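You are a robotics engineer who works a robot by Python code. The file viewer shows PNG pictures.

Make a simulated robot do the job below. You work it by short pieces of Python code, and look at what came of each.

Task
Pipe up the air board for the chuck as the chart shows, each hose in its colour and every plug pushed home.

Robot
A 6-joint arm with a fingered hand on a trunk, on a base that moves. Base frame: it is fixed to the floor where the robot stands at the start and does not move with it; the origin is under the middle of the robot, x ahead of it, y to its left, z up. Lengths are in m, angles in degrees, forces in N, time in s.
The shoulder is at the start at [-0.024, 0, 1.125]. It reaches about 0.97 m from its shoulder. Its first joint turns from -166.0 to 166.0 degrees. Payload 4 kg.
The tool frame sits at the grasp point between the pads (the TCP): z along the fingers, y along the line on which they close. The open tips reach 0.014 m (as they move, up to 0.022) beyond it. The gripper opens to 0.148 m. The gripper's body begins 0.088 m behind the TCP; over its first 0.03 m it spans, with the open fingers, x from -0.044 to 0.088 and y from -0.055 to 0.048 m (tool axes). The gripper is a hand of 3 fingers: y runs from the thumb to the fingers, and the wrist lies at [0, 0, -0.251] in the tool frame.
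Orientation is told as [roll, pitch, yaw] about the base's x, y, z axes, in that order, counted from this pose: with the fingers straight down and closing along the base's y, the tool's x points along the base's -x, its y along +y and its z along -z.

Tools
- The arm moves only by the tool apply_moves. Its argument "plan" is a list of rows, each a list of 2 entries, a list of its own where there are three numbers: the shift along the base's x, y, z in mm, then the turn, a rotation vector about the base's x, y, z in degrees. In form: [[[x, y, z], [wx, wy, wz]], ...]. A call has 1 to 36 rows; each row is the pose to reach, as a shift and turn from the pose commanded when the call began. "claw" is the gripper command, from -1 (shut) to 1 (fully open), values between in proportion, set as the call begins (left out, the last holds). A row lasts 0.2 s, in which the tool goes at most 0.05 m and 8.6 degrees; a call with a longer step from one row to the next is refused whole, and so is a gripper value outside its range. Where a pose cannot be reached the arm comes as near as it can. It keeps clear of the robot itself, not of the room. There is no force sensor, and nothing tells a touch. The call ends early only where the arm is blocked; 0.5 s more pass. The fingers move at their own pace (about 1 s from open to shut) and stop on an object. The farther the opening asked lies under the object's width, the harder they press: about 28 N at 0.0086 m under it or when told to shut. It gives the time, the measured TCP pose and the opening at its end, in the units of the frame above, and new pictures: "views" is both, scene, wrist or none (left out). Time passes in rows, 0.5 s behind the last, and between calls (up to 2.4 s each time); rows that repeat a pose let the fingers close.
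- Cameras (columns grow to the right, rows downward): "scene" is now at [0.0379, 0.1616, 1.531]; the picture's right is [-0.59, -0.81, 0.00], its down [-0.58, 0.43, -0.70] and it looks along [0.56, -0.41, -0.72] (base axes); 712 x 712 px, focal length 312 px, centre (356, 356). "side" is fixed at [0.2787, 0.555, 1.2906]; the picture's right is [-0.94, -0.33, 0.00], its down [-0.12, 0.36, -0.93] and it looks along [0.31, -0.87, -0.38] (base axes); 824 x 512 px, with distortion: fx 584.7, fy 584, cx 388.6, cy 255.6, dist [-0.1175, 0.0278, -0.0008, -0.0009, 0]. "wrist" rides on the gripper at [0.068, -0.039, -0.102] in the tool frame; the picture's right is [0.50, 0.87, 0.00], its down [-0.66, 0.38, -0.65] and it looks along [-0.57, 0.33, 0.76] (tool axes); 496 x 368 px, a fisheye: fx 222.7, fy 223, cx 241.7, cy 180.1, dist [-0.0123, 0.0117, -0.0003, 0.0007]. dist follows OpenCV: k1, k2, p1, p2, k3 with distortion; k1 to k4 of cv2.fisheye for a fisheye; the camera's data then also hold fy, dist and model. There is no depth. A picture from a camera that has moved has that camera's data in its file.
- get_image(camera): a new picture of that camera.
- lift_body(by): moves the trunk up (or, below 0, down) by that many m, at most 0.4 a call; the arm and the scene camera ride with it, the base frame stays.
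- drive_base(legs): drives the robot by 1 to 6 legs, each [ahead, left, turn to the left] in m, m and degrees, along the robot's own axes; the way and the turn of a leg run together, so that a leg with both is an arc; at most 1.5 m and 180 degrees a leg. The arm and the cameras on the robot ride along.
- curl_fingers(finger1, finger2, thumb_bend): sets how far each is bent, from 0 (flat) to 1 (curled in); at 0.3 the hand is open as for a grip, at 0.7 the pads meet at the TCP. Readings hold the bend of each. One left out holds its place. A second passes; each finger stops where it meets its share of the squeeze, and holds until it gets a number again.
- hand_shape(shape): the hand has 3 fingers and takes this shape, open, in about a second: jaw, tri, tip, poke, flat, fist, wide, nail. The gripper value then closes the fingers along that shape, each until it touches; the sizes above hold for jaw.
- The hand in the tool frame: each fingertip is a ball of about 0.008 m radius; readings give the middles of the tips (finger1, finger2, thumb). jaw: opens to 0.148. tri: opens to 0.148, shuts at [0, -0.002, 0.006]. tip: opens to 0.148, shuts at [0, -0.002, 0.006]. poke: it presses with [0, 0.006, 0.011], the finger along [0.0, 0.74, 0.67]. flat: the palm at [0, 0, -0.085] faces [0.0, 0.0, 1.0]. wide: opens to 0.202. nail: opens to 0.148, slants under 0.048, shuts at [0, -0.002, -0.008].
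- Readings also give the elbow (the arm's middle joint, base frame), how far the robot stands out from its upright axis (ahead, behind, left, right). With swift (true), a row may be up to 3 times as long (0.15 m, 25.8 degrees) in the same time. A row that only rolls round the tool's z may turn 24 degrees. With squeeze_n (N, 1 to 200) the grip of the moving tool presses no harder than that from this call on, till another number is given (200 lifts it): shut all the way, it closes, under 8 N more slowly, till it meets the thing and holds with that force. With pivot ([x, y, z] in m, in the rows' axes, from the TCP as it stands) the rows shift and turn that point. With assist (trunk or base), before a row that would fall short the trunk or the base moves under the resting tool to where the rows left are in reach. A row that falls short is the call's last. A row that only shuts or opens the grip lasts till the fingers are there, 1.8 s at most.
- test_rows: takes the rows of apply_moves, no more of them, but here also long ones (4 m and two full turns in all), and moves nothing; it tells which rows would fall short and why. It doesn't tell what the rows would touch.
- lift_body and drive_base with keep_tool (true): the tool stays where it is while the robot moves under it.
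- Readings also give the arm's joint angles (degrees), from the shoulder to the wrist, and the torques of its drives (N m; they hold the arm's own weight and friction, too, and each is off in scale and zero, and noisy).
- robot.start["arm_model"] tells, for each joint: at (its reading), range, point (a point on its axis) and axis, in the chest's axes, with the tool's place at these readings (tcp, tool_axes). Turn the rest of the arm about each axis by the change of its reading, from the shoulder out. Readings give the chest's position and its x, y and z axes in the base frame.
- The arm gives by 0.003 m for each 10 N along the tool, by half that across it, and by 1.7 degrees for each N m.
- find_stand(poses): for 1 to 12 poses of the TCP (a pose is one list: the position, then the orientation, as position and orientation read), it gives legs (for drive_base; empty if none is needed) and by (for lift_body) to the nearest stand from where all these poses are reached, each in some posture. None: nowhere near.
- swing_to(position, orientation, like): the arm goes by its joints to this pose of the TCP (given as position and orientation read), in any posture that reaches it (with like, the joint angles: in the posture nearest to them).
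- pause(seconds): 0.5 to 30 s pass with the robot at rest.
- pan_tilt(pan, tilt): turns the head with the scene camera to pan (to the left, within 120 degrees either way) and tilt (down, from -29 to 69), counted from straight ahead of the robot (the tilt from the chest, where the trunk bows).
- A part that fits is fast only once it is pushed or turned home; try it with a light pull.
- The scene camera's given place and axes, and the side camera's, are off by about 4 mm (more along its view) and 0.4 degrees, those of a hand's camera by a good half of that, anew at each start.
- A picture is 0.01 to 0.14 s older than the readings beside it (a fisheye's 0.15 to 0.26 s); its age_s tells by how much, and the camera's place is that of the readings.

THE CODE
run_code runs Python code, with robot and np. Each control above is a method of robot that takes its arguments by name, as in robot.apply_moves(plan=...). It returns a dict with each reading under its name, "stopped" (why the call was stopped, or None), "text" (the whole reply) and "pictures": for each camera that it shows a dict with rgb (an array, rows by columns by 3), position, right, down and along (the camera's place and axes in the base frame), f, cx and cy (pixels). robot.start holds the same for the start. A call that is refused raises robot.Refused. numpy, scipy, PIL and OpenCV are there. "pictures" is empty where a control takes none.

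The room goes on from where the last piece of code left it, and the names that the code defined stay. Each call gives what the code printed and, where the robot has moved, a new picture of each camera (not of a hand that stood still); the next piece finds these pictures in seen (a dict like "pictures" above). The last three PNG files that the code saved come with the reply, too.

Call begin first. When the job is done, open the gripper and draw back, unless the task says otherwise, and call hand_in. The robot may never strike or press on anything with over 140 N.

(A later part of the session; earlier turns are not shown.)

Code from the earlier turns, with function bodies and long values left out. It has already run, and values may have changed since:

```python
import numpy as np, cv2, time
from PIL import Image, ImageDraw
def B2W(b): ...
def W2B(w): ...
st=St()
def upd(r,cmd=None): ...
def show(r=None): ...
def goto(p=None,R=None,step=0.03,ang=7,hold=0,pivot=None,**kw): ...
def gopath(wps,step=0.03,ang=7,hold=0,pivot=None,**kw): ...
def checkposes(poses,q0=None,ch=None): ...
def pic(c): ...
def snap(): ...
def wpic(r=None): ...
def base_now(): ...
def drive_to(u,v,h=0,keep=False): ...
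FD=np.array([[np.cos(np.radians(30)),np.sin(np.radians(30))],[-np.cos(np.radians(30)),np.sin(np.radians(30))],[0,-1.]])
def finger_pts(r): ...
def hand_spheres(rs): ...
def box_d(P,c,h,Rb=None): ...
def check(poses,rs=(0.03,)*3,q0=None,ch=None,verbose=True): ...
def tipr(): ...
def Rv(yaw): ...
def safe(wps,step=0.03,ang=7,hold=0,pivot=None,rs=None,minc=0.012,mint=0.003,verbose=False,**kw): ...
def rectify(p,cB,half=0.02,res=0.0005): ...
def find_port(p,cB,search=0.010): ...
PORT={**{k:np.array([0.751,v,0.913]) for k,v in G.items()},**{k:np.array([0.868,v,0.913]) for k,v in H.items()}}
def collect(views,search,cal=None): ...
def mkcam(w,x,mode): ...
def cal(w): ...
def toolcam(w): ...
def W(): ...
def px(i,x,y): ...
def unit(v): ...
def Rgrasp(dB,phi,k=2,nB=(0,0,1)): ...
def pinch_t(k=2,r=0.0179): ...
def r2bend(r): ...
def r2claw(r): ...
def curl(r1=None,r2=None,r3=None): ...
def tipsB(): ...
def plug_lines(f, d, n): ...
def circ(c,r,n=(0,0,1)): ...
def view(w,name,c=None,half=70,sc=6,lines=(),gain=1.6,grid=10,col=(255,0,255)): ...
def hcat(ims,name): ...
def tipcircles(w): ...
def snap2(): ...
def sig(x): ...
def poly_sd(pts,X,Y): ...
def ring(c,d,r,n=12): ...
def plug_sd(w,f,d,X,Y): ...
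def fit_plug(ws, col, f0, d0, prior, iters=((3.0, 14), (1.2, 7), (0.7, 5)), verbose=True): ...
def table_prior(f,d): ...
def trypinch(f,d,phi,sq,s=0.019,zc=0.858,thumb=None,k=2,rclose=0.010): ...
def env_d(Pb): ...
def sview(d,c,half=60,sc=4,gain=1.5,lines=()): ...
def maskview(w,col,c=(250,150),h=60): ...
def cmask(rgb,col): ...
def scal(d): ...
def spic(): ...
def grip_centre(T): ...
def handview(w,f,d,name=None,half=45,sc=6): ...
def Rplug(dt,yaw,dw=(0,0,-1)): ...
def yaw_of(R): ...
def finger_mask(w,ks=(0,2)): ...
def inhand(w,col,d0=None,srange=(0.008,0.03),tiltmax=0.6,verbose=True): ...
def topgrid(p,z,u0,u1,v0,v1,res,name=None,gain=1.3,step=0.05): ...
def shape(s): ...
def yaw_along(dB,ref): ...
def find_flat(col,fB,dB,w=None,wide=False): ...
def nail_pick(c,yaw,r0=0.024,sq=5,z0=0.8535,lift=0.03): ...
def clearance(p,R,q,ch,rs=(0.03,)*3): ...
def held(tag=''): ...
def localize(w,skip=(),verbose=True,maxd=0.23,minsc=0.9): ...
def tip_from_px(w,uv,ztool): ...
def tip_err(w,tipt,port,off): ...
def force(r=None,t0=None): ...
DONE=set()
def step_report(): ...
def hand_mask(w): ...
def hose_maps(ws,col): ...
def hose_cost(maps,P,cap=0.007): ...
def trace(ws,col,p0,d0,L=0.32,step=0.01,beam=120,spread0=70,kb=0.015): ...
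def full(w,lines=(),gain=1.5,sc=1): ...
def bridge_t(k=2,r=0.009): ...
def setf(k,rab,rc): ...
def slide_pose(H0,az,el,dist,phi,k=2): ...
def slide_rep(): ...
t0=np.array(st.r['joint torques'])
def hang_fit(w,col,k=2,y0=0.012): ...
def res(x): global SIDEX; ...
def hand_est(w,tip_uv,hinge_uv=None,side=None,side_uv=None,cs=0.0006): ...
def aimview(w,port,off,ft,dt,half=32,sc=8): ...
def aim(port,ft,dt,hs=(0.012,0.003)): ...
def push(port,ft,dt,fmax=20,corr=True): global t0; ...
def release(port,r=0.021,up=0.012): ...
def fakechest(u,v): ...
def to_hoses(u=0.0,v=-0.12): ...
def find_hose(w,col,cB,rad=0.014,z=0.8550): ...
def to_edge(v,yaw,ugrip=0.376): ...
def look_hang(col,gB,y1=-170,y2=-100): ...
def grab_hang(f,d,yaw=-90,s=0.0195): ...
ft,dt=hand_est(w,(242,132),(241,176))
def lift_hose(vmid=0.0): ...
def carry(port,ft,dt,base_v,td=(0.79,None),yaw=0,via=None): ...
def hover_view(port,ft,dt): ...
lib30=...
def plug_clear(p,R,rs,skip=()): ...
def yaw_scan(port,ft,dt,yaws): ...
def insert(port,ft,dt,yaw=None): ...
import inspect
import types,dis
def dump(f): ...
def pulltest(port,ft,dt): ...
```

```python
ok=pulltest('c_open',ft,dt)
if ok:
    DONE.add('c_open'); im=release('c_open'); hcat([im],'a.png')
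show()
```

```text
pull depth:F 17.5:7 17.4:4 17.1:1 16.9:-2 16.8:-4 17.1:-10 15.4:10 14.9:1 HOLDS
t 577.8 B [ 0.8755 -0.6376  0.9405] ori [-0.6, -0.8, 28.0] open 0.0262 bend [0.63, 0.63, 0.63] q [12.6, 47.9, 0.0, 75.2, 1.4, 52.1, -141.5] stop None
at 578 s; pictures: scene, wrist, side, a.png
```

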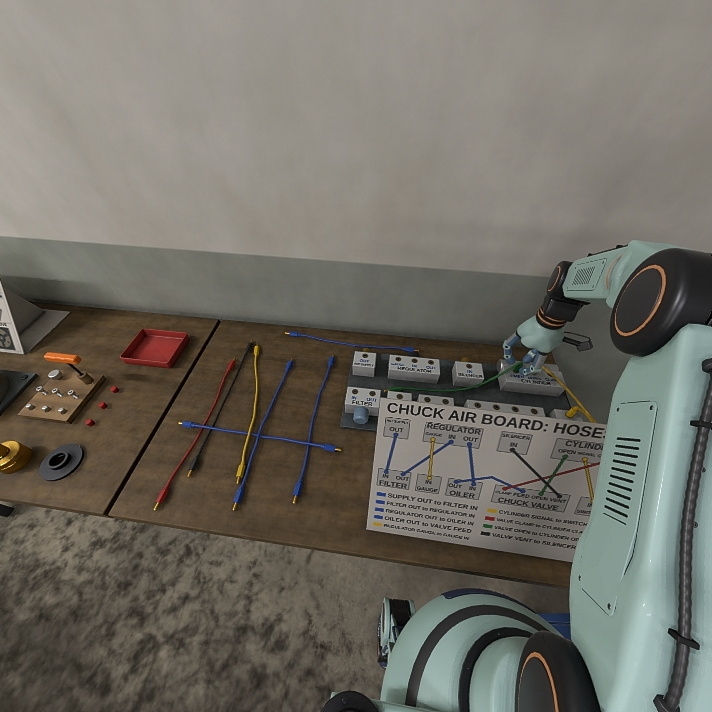

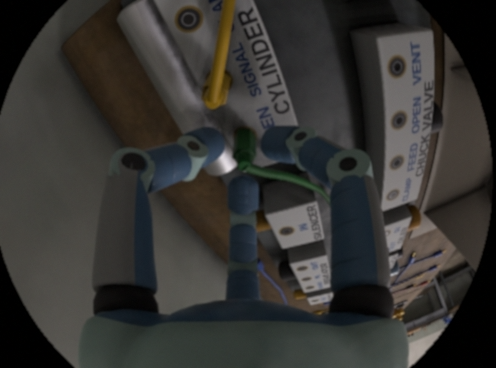

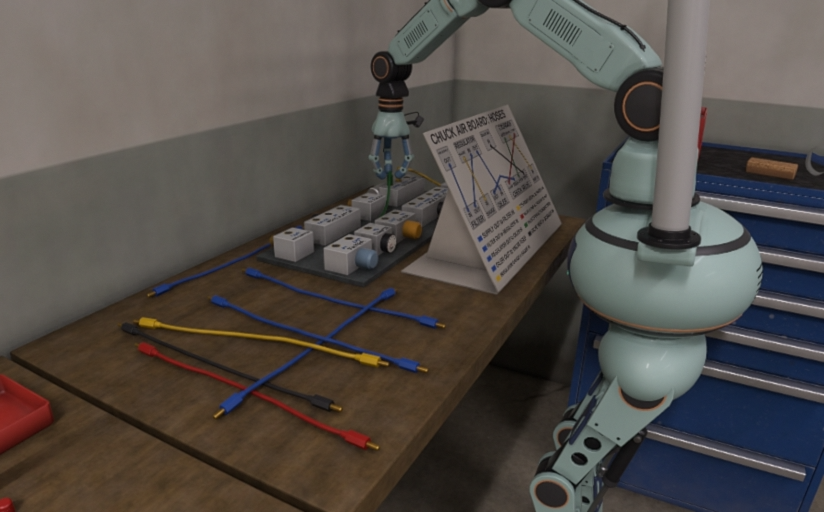

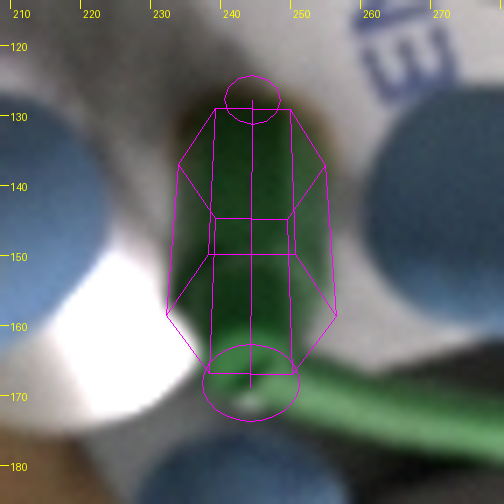

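```python
goto(st.cp+[0,0,0.05],step=0.015,hold=1)
goto(claw=0.2,hold=2)
safe([(B2W([0.86,-0.575,0.99]),Rv(-60))],step=0.03,ang=8,hold=2)
wa=W(); show()
safe([(B2W([0.85,-0.56,0.99]),Rv(-180))],step=0.03,ang=8,hold=2)
wb=W(); show()
HP,cs,nv=trace([wa,wb],'green',B2W(PORT['c_open']+[0,0,0.036]),B2W(unit(np.array([-0.3,1,-0.2]))),L=0.14)
for p_,c_,n_ in zip(HP,cs,nv): print(np.round(W2B(p_),4),np.round(c_,4),n_)
hcat([full(wa,[HP]),full(wb,[HP])],'a.png')
```

```text
t 583.8 B [ 0.8597 -0.5749  0.9885] ori [-0.4, 0.0, -70.2] open 0.0887 bend [0.46, 0.46, 0.46] q [6.8, 41.1, 0.0, 79.7, 0.2, 55.4, -36.8] stop None
t 587.8 B [ 0.8511 -0.5597  0.9896] ori [-0.2, 0.0, 170.0] open 0.0887 bend [0.46, 0.46, 0.46] q [5.7, 39.3, 0.0, 83.2, 0.7, 53.5, 83.7] stop None
[ 0.8731 -0.6361  0.9423] 7.142 1.0
[ 0.8702 -0.6287  0.9363] 4.0 1.0
[ 0.8665 -0.6215  0.9303] 2.9945 2.0
[ 0.8629 -0.6138  0.925 ] 3.6894 2.0
[ 0.8588 -0.6061  0.9201] 2.8532 2.0
[ 0.8542 -0.5984  0.9158] 5.6088 2.0
[ 0.8503 -0.5903  0.9114] 1.6794 2.0
[ 0.8463 -0.5826  0.9063] 0.5176 2.0
[ 0.8424 -0.5749  0.9013] 0.5215 2.0
[ 0.8385 -0.5676  0.8956] 0.2771 2.0
[ 0.8351 -0.5605  0.8896] 3.3134 2.0
[ 0.8321 -0.5553  0.8816] 27.966 2.0
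[ 0.8307 -0.5482  0.8747] 49.6864 2.0
[ 0.8299 -0.541   0.8677] 49.1536 2.0
[ 0.8292 -0.5339  0.8608] 49.0 2.0
at 588 s; pictures: scene, wrist, side, a.png
```

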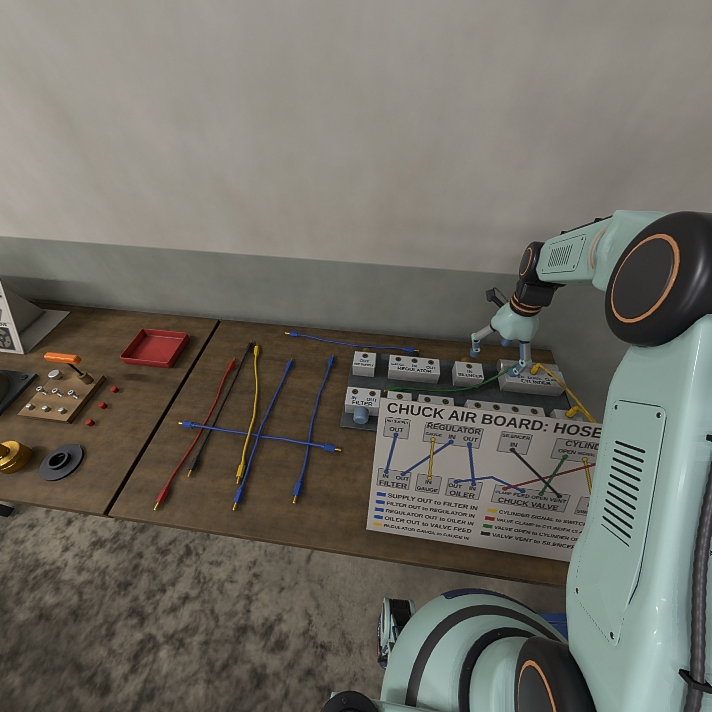

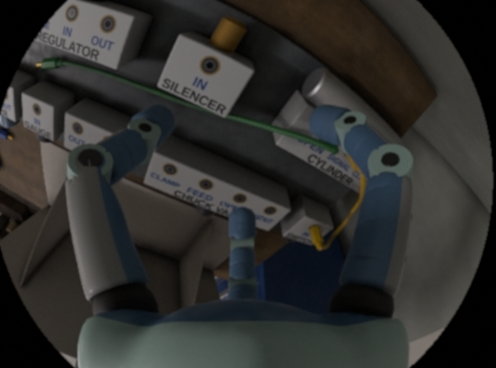

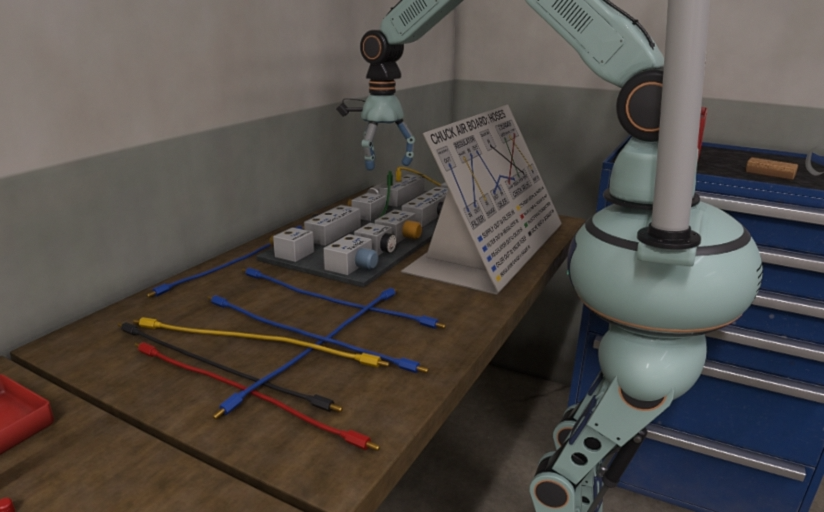

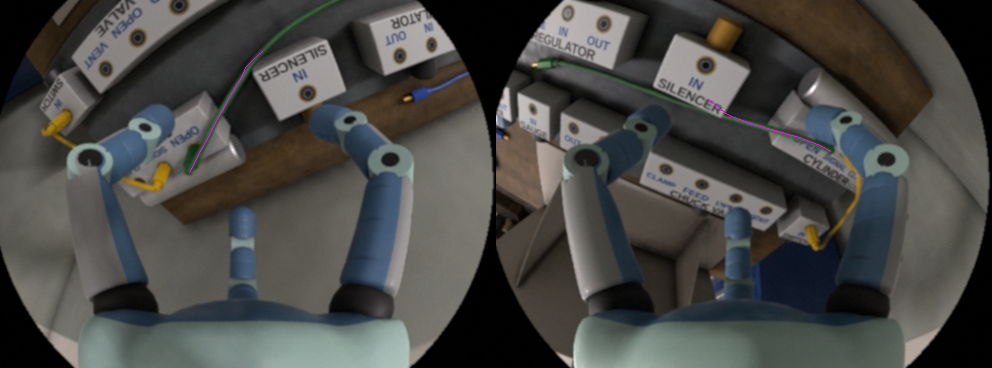

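```python
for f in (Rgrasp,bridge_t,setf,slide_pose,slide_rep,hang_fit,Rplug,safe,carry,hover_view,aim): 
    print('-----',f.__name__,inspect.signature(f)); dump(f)
```

```text
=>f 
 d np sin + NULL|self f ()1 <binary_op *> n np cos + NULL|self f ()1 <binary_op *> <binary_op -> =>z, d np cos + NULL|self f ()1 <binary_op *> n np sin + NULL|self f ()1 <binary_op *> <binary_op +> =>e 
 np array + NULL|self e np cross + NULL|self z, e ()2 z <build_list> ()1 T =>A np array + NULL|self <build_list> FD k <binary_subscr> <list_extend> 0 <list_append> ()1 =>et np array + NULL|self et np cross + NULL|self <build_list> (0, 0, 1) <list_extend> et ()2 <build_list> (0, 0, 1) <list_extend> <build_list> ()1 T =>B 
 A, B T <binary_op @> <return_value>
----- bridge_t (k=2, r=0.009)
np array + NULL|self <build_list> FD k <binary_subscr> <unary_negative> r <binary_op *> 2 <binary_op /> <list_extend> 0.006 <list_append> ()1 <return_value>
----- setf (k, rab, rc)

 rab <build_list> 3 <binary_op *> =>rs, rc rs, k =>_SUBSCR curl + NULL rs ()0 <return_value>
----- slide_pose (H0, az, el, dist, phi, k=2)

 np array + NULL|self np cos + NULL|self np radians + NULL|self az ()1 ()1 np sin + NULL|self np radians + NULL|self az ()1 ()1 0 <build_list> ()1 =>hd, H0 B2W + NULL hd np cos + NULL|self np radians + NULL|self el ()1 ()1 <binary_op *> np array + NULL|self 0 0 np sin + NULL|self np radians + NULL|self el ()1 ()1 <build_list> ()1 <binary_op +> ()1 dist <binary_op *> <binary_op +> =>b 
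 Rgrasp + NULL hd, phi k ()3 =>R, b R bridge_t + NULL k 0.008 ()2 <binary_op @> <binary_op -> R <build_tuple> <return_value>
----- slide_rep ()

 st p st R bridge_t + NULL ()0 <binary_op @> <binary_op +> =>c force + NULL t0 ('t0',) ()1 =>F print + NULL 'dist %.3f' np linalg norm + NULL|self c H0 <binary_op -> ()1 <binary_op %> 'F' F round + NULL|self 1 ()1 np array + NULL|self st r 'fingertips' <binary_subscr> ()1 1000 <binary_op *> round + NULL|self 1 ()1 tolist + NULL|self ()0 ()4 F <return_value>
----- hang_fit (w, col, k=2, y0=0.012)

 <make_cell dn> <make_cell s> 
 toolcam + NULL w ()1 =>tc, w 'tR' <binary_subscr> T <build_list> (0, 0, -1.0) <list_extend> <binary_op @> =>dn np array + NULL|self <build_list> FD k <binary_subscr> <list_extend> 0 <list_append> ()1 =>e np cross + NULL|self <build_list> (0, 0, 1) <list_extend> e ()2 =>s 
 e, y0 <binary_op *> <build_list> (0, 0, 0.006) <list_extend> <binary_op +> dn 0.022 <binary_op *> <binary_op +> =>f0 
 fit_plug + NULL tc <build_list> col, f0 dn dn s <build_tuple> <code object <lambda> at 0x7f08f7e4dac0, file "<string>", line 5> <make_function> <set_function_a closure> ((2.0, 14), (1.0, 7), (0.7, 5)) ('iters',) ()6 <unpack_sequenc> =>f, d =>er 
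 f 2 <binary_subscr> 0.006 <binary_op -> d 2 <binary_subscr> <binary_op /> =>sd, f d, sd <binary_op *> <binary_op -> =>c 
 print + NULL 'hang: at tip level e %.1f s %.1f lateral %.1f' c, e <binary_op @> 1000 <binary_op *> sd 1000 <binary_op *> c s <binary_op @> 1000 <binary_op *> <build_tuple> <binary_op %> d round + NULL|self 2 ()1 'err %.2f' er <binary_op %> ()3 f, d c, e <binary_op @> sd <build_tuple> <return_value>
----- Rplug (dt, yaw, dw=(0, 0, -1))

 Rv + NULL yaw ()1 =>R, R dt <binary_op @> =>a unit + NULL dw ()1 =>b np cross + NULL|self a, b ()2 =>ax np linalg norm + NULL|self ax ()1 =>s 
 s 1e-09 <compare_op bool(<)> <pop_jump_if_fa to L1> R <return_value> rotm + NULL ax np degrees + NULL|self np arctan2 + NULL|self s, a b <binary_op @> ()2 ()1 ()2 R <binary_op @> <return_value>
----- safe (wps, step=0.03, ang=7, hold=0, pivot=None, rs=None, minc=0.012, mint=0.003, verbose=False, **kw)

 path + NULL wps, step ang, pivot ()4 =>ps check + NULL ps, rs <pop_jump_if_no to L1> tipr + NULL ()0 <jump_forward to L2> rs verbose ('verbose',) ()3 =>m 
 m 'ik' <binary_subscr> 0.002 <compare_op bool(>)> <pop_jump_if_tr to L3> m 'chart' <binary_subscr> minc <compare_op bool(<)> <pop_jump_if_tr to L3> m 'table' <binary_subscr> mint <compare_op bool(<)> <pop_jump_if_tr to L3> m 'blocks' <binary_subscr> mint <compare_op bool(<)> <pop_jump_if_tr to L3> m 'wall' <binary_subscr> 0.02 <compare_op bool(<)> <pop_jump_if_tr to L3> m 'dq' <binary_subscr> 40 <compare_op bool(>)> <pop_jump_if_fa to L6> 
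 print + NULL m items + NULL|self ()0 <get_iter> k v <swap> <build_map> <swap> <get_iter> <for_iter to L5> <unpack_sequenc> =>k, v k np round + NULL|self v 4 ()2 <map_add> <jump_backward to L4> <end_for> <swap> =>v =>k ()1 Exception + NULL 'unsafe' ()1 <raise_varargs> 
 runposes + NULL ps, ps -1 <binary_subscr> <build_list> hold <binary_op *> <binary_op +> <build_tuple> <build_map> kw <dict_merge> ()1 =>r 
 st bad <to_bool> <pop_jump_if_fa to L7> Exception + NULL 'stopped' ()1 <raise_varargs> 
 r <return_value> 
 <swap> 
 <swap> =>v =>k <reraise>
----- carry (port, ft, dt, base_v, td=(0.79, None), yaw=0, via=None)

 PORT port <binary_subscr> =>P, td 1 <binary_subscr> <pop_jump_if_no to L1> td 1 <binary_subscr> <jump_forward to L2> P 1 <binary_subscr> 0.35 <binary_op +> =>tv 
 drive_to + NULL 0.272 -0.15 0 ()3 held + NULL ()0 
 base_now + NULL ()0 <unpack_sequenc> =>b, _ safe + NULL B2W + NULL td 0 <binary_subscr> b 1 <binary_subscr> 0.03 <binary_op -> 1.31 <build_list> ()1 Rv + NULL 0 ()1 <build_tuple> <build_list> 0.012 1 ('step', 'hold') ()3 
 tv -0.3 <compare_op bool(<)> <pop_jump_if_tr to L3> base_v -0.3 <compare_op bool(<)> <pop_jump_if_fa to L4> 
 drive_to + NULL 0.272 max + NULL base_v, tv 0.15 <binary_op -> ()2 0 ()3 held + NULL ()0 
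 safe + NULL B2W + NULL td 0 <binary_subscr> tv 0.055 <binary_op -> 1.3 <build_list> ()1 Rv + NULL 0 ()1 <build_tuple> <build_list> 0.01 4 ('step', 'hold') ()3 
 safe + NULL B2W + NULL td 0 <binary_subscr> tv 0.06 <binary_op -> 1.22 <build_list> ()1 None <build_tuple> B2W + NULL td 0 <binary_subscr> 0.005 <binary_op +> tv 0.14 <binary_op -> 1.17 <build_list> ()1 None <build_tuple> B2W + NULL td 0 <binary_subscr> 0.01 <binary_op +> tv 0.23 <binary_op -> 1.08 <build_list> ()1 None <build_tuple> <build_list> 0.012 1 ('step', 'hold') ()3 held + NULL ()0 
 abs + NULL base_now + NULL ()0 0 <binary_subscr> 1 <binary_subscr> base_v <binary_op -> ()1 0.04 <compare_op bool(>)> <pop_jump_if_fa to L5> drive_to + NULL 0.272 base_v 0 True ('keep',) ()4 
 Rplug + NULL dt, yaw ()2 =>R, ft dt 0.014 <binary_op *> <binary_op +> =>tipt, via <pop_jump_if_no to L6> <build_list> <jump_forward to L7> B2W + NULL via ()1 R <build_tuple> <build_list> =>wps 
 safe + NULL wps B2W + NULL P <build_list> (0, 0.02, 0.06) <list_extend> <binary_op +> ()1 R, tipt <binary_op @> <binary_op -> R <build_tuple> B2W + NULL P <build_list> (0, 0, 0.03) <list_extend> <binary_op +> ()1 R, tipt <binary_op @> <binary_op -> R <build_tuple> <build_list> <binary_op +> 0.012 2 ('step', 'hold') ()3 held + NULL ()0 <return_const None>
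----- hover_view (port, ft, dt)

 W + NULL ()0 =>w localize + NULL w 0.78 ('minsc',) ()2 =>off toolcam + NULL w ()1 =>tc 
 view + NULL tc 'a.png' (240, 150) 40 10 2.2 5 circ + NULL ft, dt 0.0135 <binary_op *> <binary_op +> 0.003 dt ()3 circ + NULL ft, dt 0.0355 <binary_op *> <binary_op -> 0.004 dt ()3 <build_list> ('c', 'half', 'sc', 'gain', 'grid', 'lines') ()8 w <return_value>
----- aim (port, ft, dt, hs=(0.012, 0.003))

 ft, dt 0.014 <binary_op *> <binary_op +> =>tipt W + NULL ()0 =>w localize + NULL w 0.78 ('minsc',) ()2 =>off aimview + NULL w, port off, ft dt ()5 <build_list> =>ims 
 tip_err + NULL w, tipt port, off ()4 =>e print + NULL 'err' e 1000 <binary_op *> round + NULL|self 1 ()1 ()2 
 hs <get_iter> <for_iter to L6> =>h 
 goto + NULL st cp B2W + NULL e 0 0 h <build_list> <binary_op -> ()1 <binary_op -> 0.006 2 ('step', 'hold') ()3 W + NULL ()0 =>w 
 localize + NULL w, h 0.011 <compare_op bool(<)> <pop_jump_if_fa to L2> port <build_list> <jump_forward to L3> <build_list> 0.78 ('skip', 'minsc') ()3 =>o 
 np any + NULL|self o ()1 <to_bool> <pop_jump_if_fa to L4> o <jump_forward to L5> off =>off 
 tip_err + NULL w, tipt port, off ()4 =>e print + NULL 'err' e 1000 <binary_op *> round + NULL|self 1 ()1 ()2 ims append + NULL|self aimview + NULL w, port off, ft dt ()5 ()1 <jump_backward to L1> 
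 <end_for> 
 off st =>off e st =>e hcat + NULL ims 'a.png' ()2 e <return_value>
at 588 s; pictures: none, as the robot has not moved
```

```python
dump(Rgrasp); dump(plug_clear); 
print(FD)
i=7
hd=W2B(HP[i+1]-HP[i-1]); print(unit(hd))
for dB in (unit(hd),unit(hd*[1,1,0])):
  for phi in (30,45):
    R=Rgrasp(dB,phi,2); 
    c=(HP[7]+HP[8])/2
    p=c-np.array([0,0,0.0125])-R@bridge_t()
    print(phi,W2B(R[:,2]).round(2),W2B(p).round(4),check([(p,R)],[0.019,0.019,0.032]),plug_clear(p,R,[0.019,0.019,0.032]))
```

```text
unit + NULL B2W + NULL dB ()1 ()1 =>d B2W + NULL nB ()1 =>n unit + NULL n, d n, d <binary_op @> <binary_op *> <binary_op -> ()1 =>n np radians + NULL|self phi ()1 =>f 
 d np sin + NULL|self f ()1 <binary_op *> n np cos + NULL|self f ()1 <binary_op *> <binary_op -> =>z, d np cos + NULL|self f ()1 <binary_op *> n np sin + NULL|self f ()1 <binary_op *> <binary_op +> =>e 
 np array + NULL|self e np cross + NULL|self z, e ()2 z <build_list> ()1 T =>A np array + NULL|self <build_list> FD k <binary_subscr> <list_extend> 0 <list_append> ()1 =>et np array + NULL|self et np cross + NULL|self <build_list> (0, 0, 1) <list_extend> et ()2 <build_list> (0, 0, 1) <list_extend> <build_list> ()1 T =>B 
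 A, B T <binary_op @> <return_value>

 hand_spheres + NULL rs ()1 =>H W2B + NULL p, H None None <build_slice> None 3 <build_slice> <build_tuple> <binary_subscr> R T <binary_op @> <binary_op +> ()1 =>Ph 9 =>m 
 DONE <get_iter> <for_iter to L3> =>k 
 k, skip <contains_op> <pop_jump_if_fa to L2> <jump_backward to L1> 
 PORT k <binary_subscr> =>c np maximum + NULL|self Ph None None <build_slice> 2 <build_tuple> <binary_subscr> 0.937 <binary_op -> 0 ()2 =>dz min + NULL m np hypot + NULL|self np linalg norm + NULL|self Ph None None <build_slice> None 2 <build_slice> <build_tuple> <binary_subscr> c None 2 <binary_slice> <binary_op -> 1 ('axis',) ()2 dz ()2 0.0072 <binary_op -> H None None <build_slice> 3 <build_tuple> <binary_subscr> <binary_op -> min + NULL|self ()0 ()2 =>m <jump_backward to L1> 
 <end_for> 
 m <return_value>
[[ 0.866  0.5  ]
 [-0.866  0.5  ]
 [ 0.    -1.   ]]
[-0.3926  0.7688 -0.5048]
ikerr 0.0000 dq 28 marg 61 {'chart': 0.129, 'table': 0.024, 'blocks': -0.023, 'wall': 0.169, 'mast': 0.115, 'dome': 0.428} qend [ 7. 47.  0. 86.  0. 43. 56.]
30 [ 0. -0. -1.] [ 0.8423 -0.5747  0.8973] {'chart': 0.1294314755388005, 'table': 0.024093723634435973, 'blocks': -0.02297420171857079, 'wall': 0.16930943569063697, 'mast': 0.11518425985823966, 'dome': 0.4281405625072565, 'ik': np.float64(1.162767656217806e-06), 'dq': np.float64(28.1298071118349), 'marg': np.float64(60.98362181337916), 'qend': array([ 7.0296, 47.0301,  0.    , 86.0164,  0.3221, 42.7995, 55.5702])} 0.04302849715460744
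ikerr 0.0000 dq 42 marg 56 {'chart': 0.131, 'table': 0.023, 'blocks': -0.024, 'wall': 0.153, 'mast': 0.115, 'dome': 0.432} qend [12. 53.  0. 75. 14. 59. 42.]
45 [-0.12  0.23 -0.97] [ 0.8431 -0.5763  0.8982] {'chart': 0.13133906573512968, 'table': 0.02303077054952808, 'blocks': -0.024269229450471944, 'wall': 0.1531170262762021, 'mast': 0.11518425985823966, 'dome': 0.4321742447021314, 'ik': np.float64(1.313137079685299e-06), 'dq': np.float64(41.57249419304065), 'marg': np.float64(56.29884520480268), 'qend': array([12.1326, 52.9742,  0.    , 74.6549, 14.2413, 58.7012, 42.1275])} 0.03293242057384845
ikerr 0.0000 dq 47 marg 38 {'chart': 0.086, 'table': 0.022, 'blocks': -0.026, 'wall': 0.124, 'mast': 0.115, 'dome': 0.438} qend [16. 62.  0. 60. 23. 77. 37.]
30 [-0.23  0.45 -0.87] [ 0.844  -0.578   0.8987] {'chart': 0.08636248176042044, 'table': 0.021797837480586734, 'blocks': -0.02550216251941329, 'wall': 0.12417184813662258, 'mast': 0.11518425985823966, 'dome': 0.43804723916737875, 'ik': np.float64(3.239781203137521e-05), 'dq': np.float64(47.11130805735233), 'marg': np.float64(37.763702923482356), 'qend': array([16.3709, 62.1478,  0.    , 59.6657, 22.896 , 77.2363, 36.5887])} 0.021957989856399858
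ikerr 0.0000 dq 46 marg 17 {'chart': 0.014, 'table': 0.021, 'blocks': -0.027, 'wall': 0.1, 'mast': 0.115, 'dome': 0.441} qend [19. 75.  0. 39. 30. 98. 37.]
45 [-0.32  0.63 -0.71] [ 0.8448 -0.5797  0.8987] {'chart': 0.013781109749151213, 'table': 0.02076230357465404, 'blocks': -0.026537696425345984, 'wall': 0.09969569198553646, 'mast': 0.11518425985823966, 'dome': 0.44124639581780467, 'ik': np.float64(4.745167839156228e-05), 'dq': np.float64(46.39620120391881), 'marg': np.float64(17.36083632713988), 'qend': array([19.4911, 75.2907,  0.    , 38.5458, 30.4179, 97.6392, 37.3038])} 0.00475513896930568
at 588 s; pictures: none, as the robot has not moved
```

```python
dump(env_d); dump(clearance); dump(hand_spheres); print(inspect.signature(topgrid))
for k,v in globals().items():
    if k.isupper() and k not in('PORT','HP'): print(k,type(v),np.shape(v) if not isinstance(v,(dict,set)) else len(v))
a_=topgrid(wb,0.9063,0.70,0.95,-0.78,-0.38,0.0005,gain=1.8,step=0.02)
b_=topgrid(wa,0.9063,0.70,0.95,-0.78,-0.38,0.0005,gain=1.8,step=0.02)
a_.save('a.png'); b_.save('b.png')
```

```text
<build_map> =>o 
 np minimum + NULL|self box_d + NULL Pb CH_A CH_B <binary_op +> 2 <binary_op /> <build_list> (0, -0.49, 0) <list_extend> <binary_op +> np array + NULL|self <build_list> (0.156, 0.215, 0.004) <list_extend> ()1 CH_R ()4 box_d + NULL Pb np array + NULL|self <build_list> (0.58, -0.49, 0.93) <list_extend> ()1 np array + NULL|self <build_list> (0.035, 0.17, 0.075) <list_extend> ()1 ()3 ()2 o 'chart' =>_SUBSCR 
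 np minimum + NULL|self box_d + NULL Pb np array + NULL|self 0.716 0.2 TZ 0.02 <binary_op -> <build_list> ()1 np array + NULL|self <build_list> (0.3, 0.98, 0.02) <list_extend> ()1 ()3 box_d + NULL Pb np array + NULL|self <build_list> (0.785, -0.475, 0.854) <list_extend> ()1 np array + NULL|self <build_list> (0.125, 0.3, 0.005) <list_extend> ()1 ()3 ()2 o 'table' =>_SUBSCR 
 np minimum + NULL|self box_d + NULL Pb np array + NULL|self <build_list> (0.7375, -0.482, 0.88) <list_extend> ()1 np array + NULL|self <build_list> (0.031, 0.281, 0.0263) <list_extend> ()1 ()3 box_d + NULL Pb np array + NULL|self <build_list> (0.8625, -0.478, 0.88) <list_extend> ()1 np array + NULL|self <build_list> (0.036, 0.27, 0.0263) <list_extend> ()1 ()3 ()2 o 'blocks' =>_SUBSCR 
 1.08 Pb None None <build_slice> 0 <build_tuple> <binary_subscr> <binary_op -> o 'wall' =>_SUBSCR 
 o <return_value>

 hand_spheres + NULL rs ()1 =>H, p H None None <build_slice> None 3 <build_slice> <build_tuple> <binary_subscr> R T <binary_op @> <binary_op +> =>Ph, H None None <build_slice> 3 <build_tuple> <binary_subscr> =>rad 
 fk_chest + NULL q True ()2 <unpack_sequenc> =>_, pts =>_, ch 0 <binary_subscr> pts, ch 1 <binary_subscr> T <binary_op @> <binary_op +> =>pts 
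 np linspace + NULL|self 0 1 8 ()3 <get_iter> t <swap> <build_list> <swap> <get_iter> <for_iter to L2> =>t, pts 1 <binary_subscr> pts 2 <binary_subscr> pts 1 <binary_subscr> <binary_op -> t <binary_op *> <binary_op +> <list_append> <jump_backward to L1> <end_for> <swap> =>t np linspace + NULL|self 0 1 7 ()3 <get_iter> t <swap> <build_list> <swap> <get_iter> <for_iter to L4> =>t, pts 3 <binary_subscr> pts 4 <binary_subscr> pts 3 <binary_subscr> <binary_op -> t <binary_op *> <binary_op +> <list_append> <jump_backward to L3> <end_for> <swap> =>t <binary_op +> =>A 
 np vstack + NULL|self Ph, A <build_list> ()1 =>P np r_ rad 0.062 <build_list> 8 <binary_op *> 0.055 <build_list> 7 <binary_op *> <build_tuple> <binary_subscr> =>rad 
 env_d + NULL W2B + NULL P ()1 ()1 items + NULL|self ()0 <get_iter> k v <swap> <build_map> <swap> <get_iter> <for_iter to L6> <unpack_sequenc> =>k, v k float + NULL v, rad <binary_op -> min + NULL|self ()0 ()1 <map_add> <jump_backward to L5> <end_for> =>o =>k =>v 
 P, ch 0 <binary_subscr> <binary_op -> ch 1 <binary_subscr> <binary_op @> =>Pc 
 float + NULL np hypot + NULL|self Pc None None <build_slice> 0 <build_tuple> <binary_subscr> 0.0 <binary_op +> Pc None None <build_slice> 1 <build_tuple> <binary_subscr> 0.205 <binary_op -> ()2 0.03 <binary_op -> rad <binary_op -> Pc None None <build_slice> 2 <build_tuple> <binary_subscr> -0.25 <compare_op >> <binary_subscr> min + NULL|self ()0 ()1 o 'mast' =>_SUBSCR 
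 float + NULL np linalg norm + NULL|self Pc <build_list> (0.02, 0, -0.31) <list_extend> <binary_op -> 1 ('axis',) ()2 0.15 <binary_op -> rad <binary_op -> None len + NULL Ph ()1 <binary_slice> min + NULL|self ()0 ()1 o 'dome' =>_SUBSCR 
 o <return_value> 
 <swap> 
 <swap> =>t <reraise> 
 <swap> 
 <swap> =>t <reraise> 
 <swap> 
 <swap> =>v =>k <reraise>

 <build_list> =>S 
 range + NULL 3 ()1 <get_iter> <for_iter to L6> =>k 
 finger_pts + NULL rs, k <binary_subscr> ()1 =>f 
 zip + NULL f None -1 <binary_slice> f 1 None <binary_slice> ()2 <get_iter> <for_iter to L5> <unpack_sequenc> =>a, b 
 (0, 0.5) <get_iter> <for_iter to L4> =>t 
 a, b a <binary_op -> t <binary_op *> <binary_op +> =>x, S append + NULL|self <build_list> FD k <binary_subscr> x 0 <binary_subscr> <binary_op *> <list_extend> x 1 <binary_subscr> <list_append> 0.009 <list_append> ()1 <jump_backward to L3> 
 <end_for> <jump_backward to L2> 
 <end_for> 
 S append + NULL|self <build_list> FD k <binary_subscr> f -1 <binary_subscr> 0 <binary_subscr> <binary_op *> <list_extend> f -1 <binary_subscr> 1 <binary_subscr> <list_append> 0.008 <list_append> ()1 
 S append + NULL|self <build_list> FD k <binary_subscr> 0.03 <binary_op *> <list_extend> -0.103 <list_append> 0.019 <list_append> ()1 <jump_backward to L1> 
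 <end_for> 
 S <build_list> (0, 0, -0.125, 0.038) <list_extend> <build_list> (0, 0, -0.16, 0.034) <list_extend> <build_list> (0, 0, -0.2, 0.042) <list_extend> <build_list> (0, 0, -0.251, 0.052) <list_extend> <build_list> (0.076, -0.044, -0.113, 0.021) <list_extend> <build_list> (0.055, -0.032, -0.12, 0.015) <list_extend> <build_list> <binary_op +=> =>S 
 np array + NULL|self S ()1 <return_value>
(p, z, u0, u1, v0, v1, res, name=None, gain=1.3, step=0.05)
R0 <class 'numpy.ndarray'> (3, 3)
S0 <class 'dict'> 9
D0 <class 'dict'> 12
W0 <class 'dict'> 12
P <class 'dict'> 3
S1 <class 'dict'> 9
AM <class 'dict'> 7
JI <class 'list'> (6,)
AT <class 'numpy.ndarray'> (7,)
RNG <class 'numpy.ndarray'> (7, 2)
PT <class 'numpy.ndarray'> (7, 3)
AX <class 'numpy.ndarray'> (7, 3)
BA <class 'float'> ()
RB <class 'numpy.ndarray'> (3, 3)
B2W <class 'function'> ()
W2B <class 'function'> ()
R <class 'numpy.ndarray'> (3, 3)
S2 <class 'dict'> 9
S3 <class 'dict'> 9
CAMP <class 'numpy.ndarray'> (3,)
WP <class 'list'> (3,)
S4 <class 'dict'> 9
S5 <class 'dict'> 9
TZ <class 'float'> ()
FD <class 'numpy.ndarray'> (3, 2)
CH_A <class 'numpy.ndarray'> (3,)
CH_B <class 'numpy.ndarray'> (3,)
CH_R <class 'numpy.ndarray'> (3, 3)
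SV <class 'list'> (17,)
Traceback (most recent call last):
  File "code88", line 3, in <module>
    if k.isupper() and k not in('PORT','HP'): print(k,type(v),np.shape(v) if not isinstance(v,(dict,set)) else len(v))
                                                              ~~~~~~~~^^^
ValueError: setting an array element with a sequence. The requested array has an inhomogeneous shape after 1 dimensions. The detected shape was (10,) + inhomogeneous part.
at 588 s; pictures: none, as the robot has not moved
```

```python
a_=topgrid(wb,0.9063,0.69,0.95,-0.78,-0.30,0.0005,gain=1.8,step=0.02)
b_=topgrid(wa,0.9063,0.69,0.95,-0.78,-0.30,0.0005,gain=1.8,step=0.02)
a_.save('a.png'); b_.save('b.png')
```

```text
at 588 s; pictures: a.png, b.png
```

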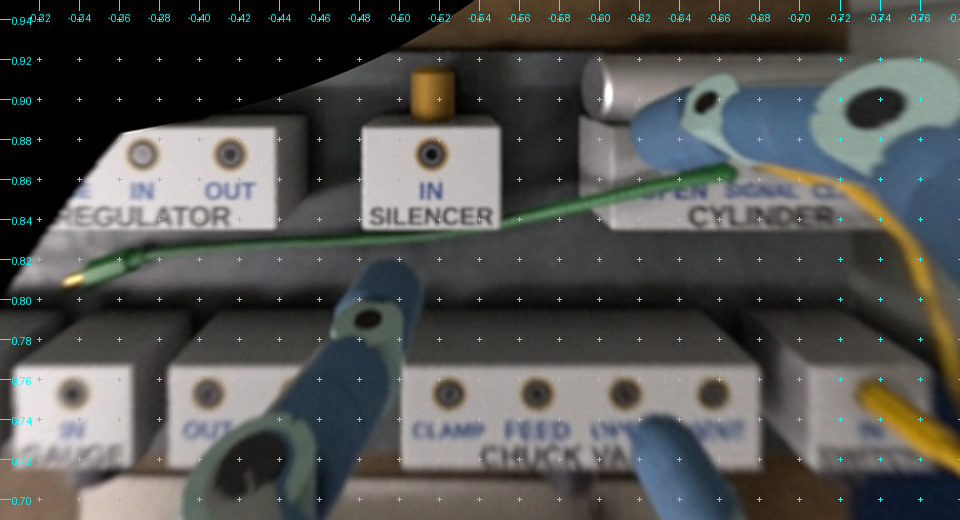

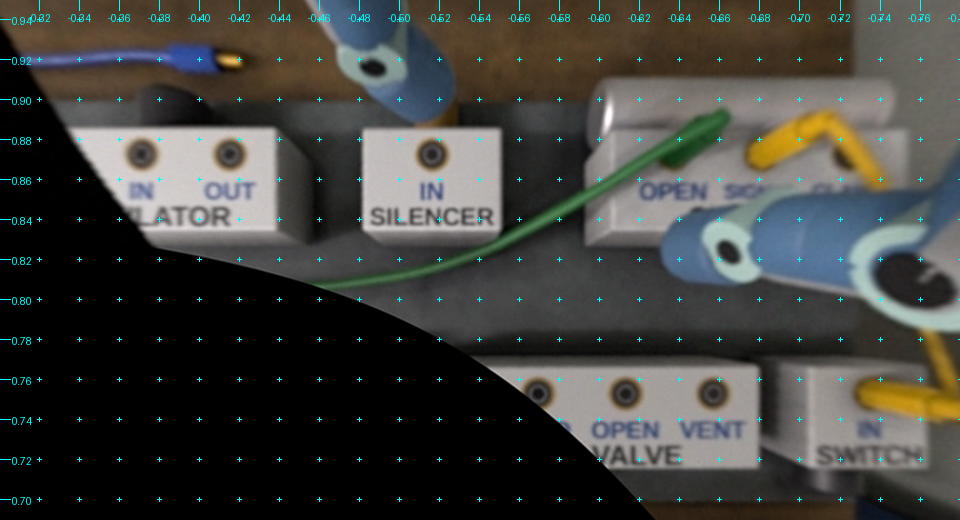

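```python
BLK=[(0.835,0.886,-0.754,-0.605,0.9063),(0.835,0.886,-0.55,-0.481,0.9063),(0.835,0.886,-0.438,-0.303,0.9063),(0.835,0.886,-0.272,-0.200,0.9063),
     (0.716,0.767,-0.765,-0.705,0.9063),(0.716,0.767,-0.68,-0.50,0.9063),(0.716,0.767,-0.466,-0.384,0.9063),(0.716,0.767,-0.366,-0.306,0.9063),(0.716,0.767,-0.289,-0.203,0.9063),
     (0.886,0.925,-0.757,-0.60,0.905),(0.886,0.918,-0.528,-0.503,0.895),(0.886,0.918,-0.39,-0.35,0.90),
     (0.68,0.716,-0.765,-0.2,0.90)]
_env_old=globals().get('_env_old',env_d)
def env_d(Pb):
    o=_env_old(Pb)
    o['blocks']=np.min([box_d(Pb,np.array([(a+b)/2,(c+d)/2,(0.85+h)/2]),np.array([(b-a)/2,(d-c)/2,(h-0.85)/2])) for a,b,c,d,h in BLK],axis=0)
    return o
for r_ in (0.009,0.019,0.032,0.06,0.08): print(r_,np.round(finger_pts(r_),4).tolist())
def seg_d(Pts,H):
    A=H[:-1];Bv=H[1:]-H[:-1]
    t=np.clip(np.einsum('pij,ij->pi',Pts[:,None,:]-A[None],Bv)/np.sum(Bv*Bv,1),0,1)
    return np.linalg.norm(Pts[:,None,:]-(A[None]+t[...,None]*Bv[None]),axis=2).min(1)
def hook_pose(c,az,tilt,under=0.0125):
    R=Rgrasp([np.cos(np.radians(az)),np.sin(np.radians(az)),0],tilt,2)
    return c-np.array([0,0,under])-R@bridge_t(),R
def hook_eval(HP,c,az,tilt,rab=0.019,rc=0.06,others=()):
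    p,R=hook_pose(c,az,tilt); out={}
    H=hand_spheres([rab,rab,rc]); Pw=p+H[:,:3]@R.T
    e=env_d(W2B(Pw)); out['blk']=min((e['blocks']-H[:,3]).min(),(e['table']-H[:,3]).min()); out['chart']=(e['chart']-H[:,3]).min()
    H2=hand_spheres([0.009,0.009,rc]); P2=p+H2[:,:3]@R.T
    e=env_d(W2B(P2)); out['blk']=min(out['blk'],(e['blocks']-H2[:,3]).min())
    out['plug']=min(plug_clear(p,R,[rab,rab,rc]),plug_clear(p,R,[0.009,0.009,rc]))
    out['hose']=min((seg_d(Pw+[0,0,dz],HP)-H[:,3]-0.003).min() for dz in (0,0.007,0.014,0.025))
    if len(others): out['oth']=min((seg_d(Pw,o_)-H[:,3]-0.003).min() for o_ in others)
    return out
def hook_search(HP,idx,azs=(-25,-12,0,12,25),tilts=(15,25,35,45),rab=0.019,rc=0.06,others=(),top=8):
    out=[]
    for x in idx:
        i=int(x); c=HP[i]+(HP[i+1]-HP[i])*(x-i); hd=W2B(HP[min(i+2,len(HP)-1)]-HP[max(i-1,0)]); az0=np.degrees(np.arctan2(hd[1],hd[0]))
        for da in azs:
            for t in tilts:
                e=hook_eval(HP,c,az0+da,t,rab,rc,others)
                sc=min(min(e['blk'],e['plug'],e.get('oth',1)+0.003,0.006),e['hose']+0.002,e['chart']-0.01)+t*2e-5-abs(da)*2e-5
                out.append((sc,x,az0+da,t,c,e))
    out.sort(key=lambda o:-o[0])
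    for o in out[:top]: print('%.4f i %.1f az %.0f tilt %d'%o[:4],W2B(o[4]).round(3),{k:round(v*1000,1) for k,v in o[5].items()})
    return out
HPg=HP[:11].copy()
ho=hook_search(HPg,np.arange(2,9.6,0.5))
```

```text
0.009 [[0.035, -0.085], [0.0382, -0.037], [0.025, -0.006], [0.009, 0.006]]
0.019 [[0.035, -0.085], [0.0437, -0.037], [0.035, -0.0074], [0.019, 0.006]]
0.032 [[0.035, -0.085], [0.0508, -0.0375], [0.0474, -0.0095], [0.032, 0.006]]
0.06 [[0.035, -0.085], [0.0662, -0.0442], [0.0673, -0.014], [0.06, 0.006]]
0.08 [[0.035, -0.085], [0.0772, -0.049], [0.0815, -0.014], [0.08, 0.006]]
0.0063 i 9.0 az 117 tilt 15 [ 0.839 -0.568  0.896] {'blk': np.float64(6.1), 'chart': np.float64(185.7), 'plug': np.float64(40.0), 'hose': np.float64(5.6)}
0.0043 i 9.5 az 105 tilt 25 [ 0.837 -0.564  0.893] {'blk': np.float64(4.1), 'chart': np.float64(184.8), 'plug': np.float64(18.8), 'hose': np.float64(4.6)}
0.0043 i 9.0 az 105 tilt 25 [ 0.839 -0.568  0.896] {'blk': np.float64(4.0), 'chart': np.float64(186.5), 'plug': np.float64(19.8), 'hose': np.float64(4.6)}
0.0042 i 9.0 az 105 tilt 15 [ 0.839 -0.568  0.896] {'blk': np.float64(4.2), 'chart': np.float64(185.0), 'plug': np.float64(30.9), 'hose': np.float64(4.6)}
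0.0041 i 9.5 az 105 tilt 15 [ 0.837 -0.564  0.893] {'blk': np.float64(4.1), 'chart': np.float64(183.3), 'plug': np.float64(33.9), 'hose': np.float64(4.7)}
0.0040 i 8.5 az 105 tilt 25 [ 0.84  -0.571  0.898] {'blk': np.float64(3.7), 'chart': np.float64(188.5), 'plug': np.float64(18.5), 'hose': np.float64(4.7)}
0.0039 i 9.0 az 117 tilt 25 [ 0.839 -0.568  0.896] {'blk': np.float64(3.4), 'chart': np.float64(188.7), 'plug': np.float64(26.2), 'hose': np.float64(5.7)}
0.0038 i 8.5 az 117 tilt 15 [ 0.84  -0.571  0.898] {'blk': np.float64(3.5), 'chart': np.float64(187.5), 'plug': np.float64(37.2), 'hose': np.float64(5.6)}
at 588 s; pictures: none, as the robot has not moved
```

```python
def hook_down(c,az,tilt,rab=0.019,rc=0.06):
    p,R=hook_pose(c,az,tilt); rs=[rab,rab,rc]
    top=p.copy(); top[2]=max(p[2]+0.06,0.975)
    safe([(top,R)],ang=8,hold=1,squeeze_n=6)
    setf(2,rab,rc)
    safe([(p+[0,0,0.03],R)],step=0.012,hold=2,rs=rs)
    w1=W()
    return p,R,w1
sc,x,az,tilt,c,e=ho[0]
p,R,w1=hook_down(c,az,tilt)
tl=[circ(p+R@np.array([*(FD[k]*0.019),0.006]),0.008) for k in (0,1)]
hcat([full(w1,[HPg]+tl,sc=2)],'a.png'); show()
```

```text
t 592.5 B [ 0.8371 -0.5643  0.9185] ori [-15.2, 0.1, -163.5] open 0.0596 bend [0.63, 0.64, 0.42] q [11.4, 49.9, 0.0, 77.1, 14.9, 59.3, 43.2] stop None
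at 593 s; pictures: scene, wrist, side, a.png
```

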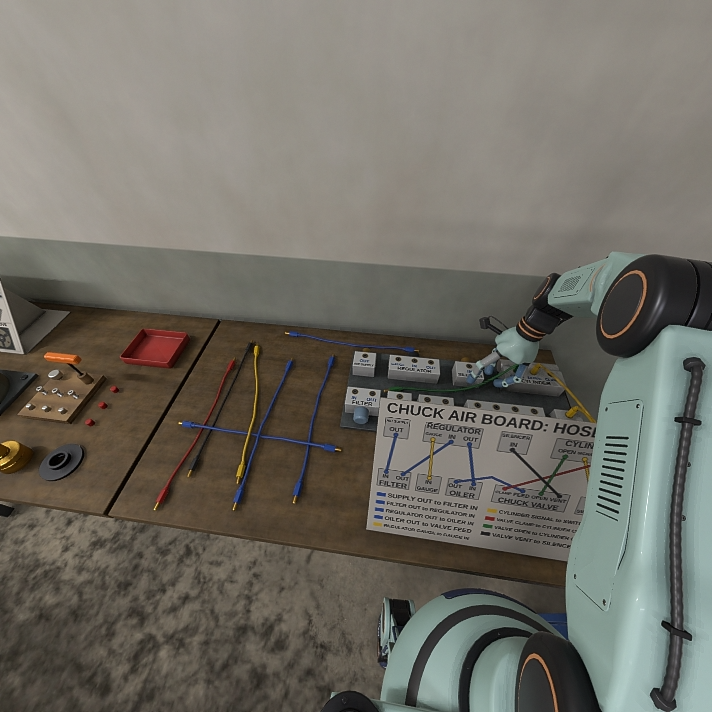

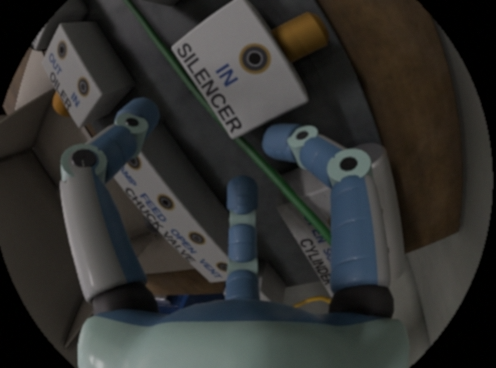

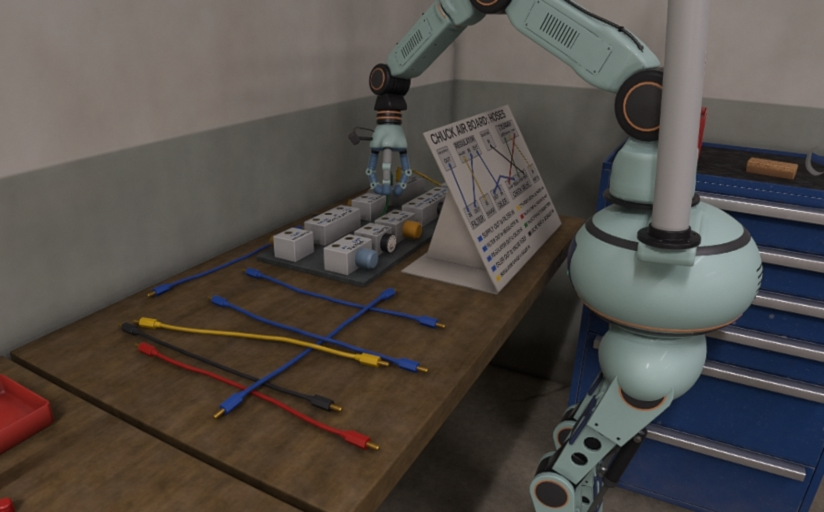

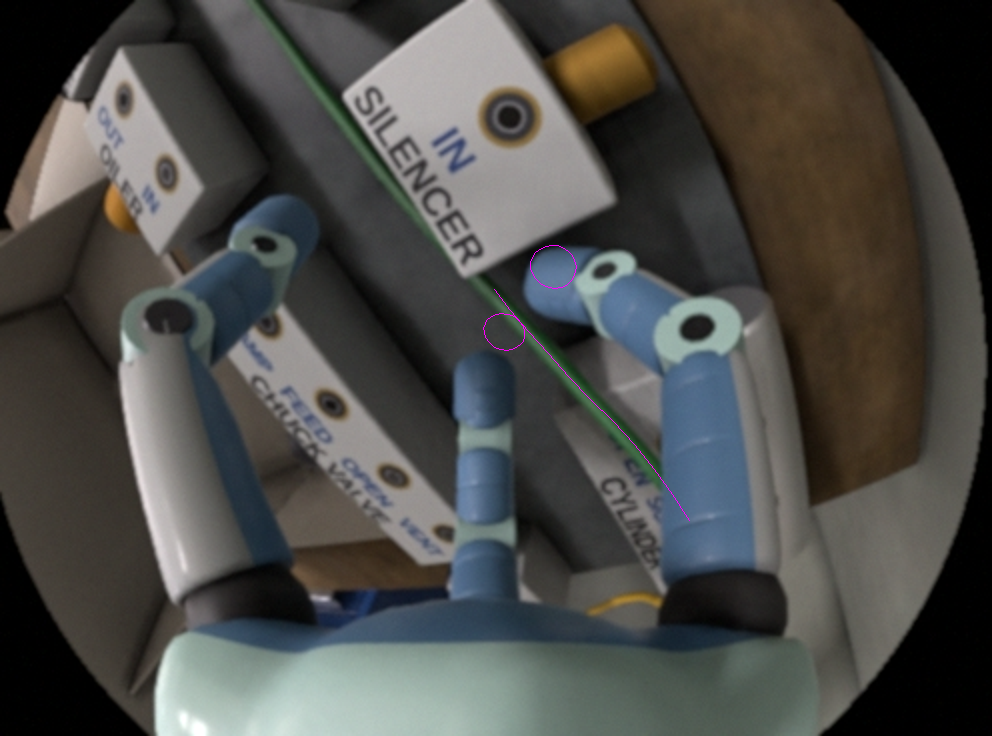

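```python
t0=np.array(st.r['joint torques'])
safe([(p,R)],step=0.006,hold=2,rs=[0.019,0.019,0.06],mint=0.002)
print(force(t0=t0)); w2=W()
setf(2,0.009,None); print(np.round(np.array(st.r['fingertips'])*1000,1).tolist())
w3=W()
H0=B2W(PORT['c_open']+[0,0,0.035])
goto(st.cp+[0,0,0.04],step=0.008,hold=1)
r=robot.curl_fingers(finger1=0.712,finger2=0.712); upd(r,(st.cp,st.cR))
print(force(t0=t0),np.round(np.array(st.r['fingertips'])*1000,1).tolist())
w4=W()
hcat([view(w_,None,c=(245,155),half=70,sc=3,gain=1.8,grid=0) for w_ in (w2,w3,w4)],'a.png')
```

```text
[-0.2883 -0.0404  0.5162]
[[10.9, 6.3, 6.4], [-11.5, 6.2, 5.1], [0.0, -63.0, 5.3]]
[ 0.4405 -0.6268  0.1027] [[8.4, 3.6, 5.9], [-7.9, 4.2, 6.5], [0.0, -63.0, 5.3]]
at 599 s; pictures: scene, wrist, side, a.png
```

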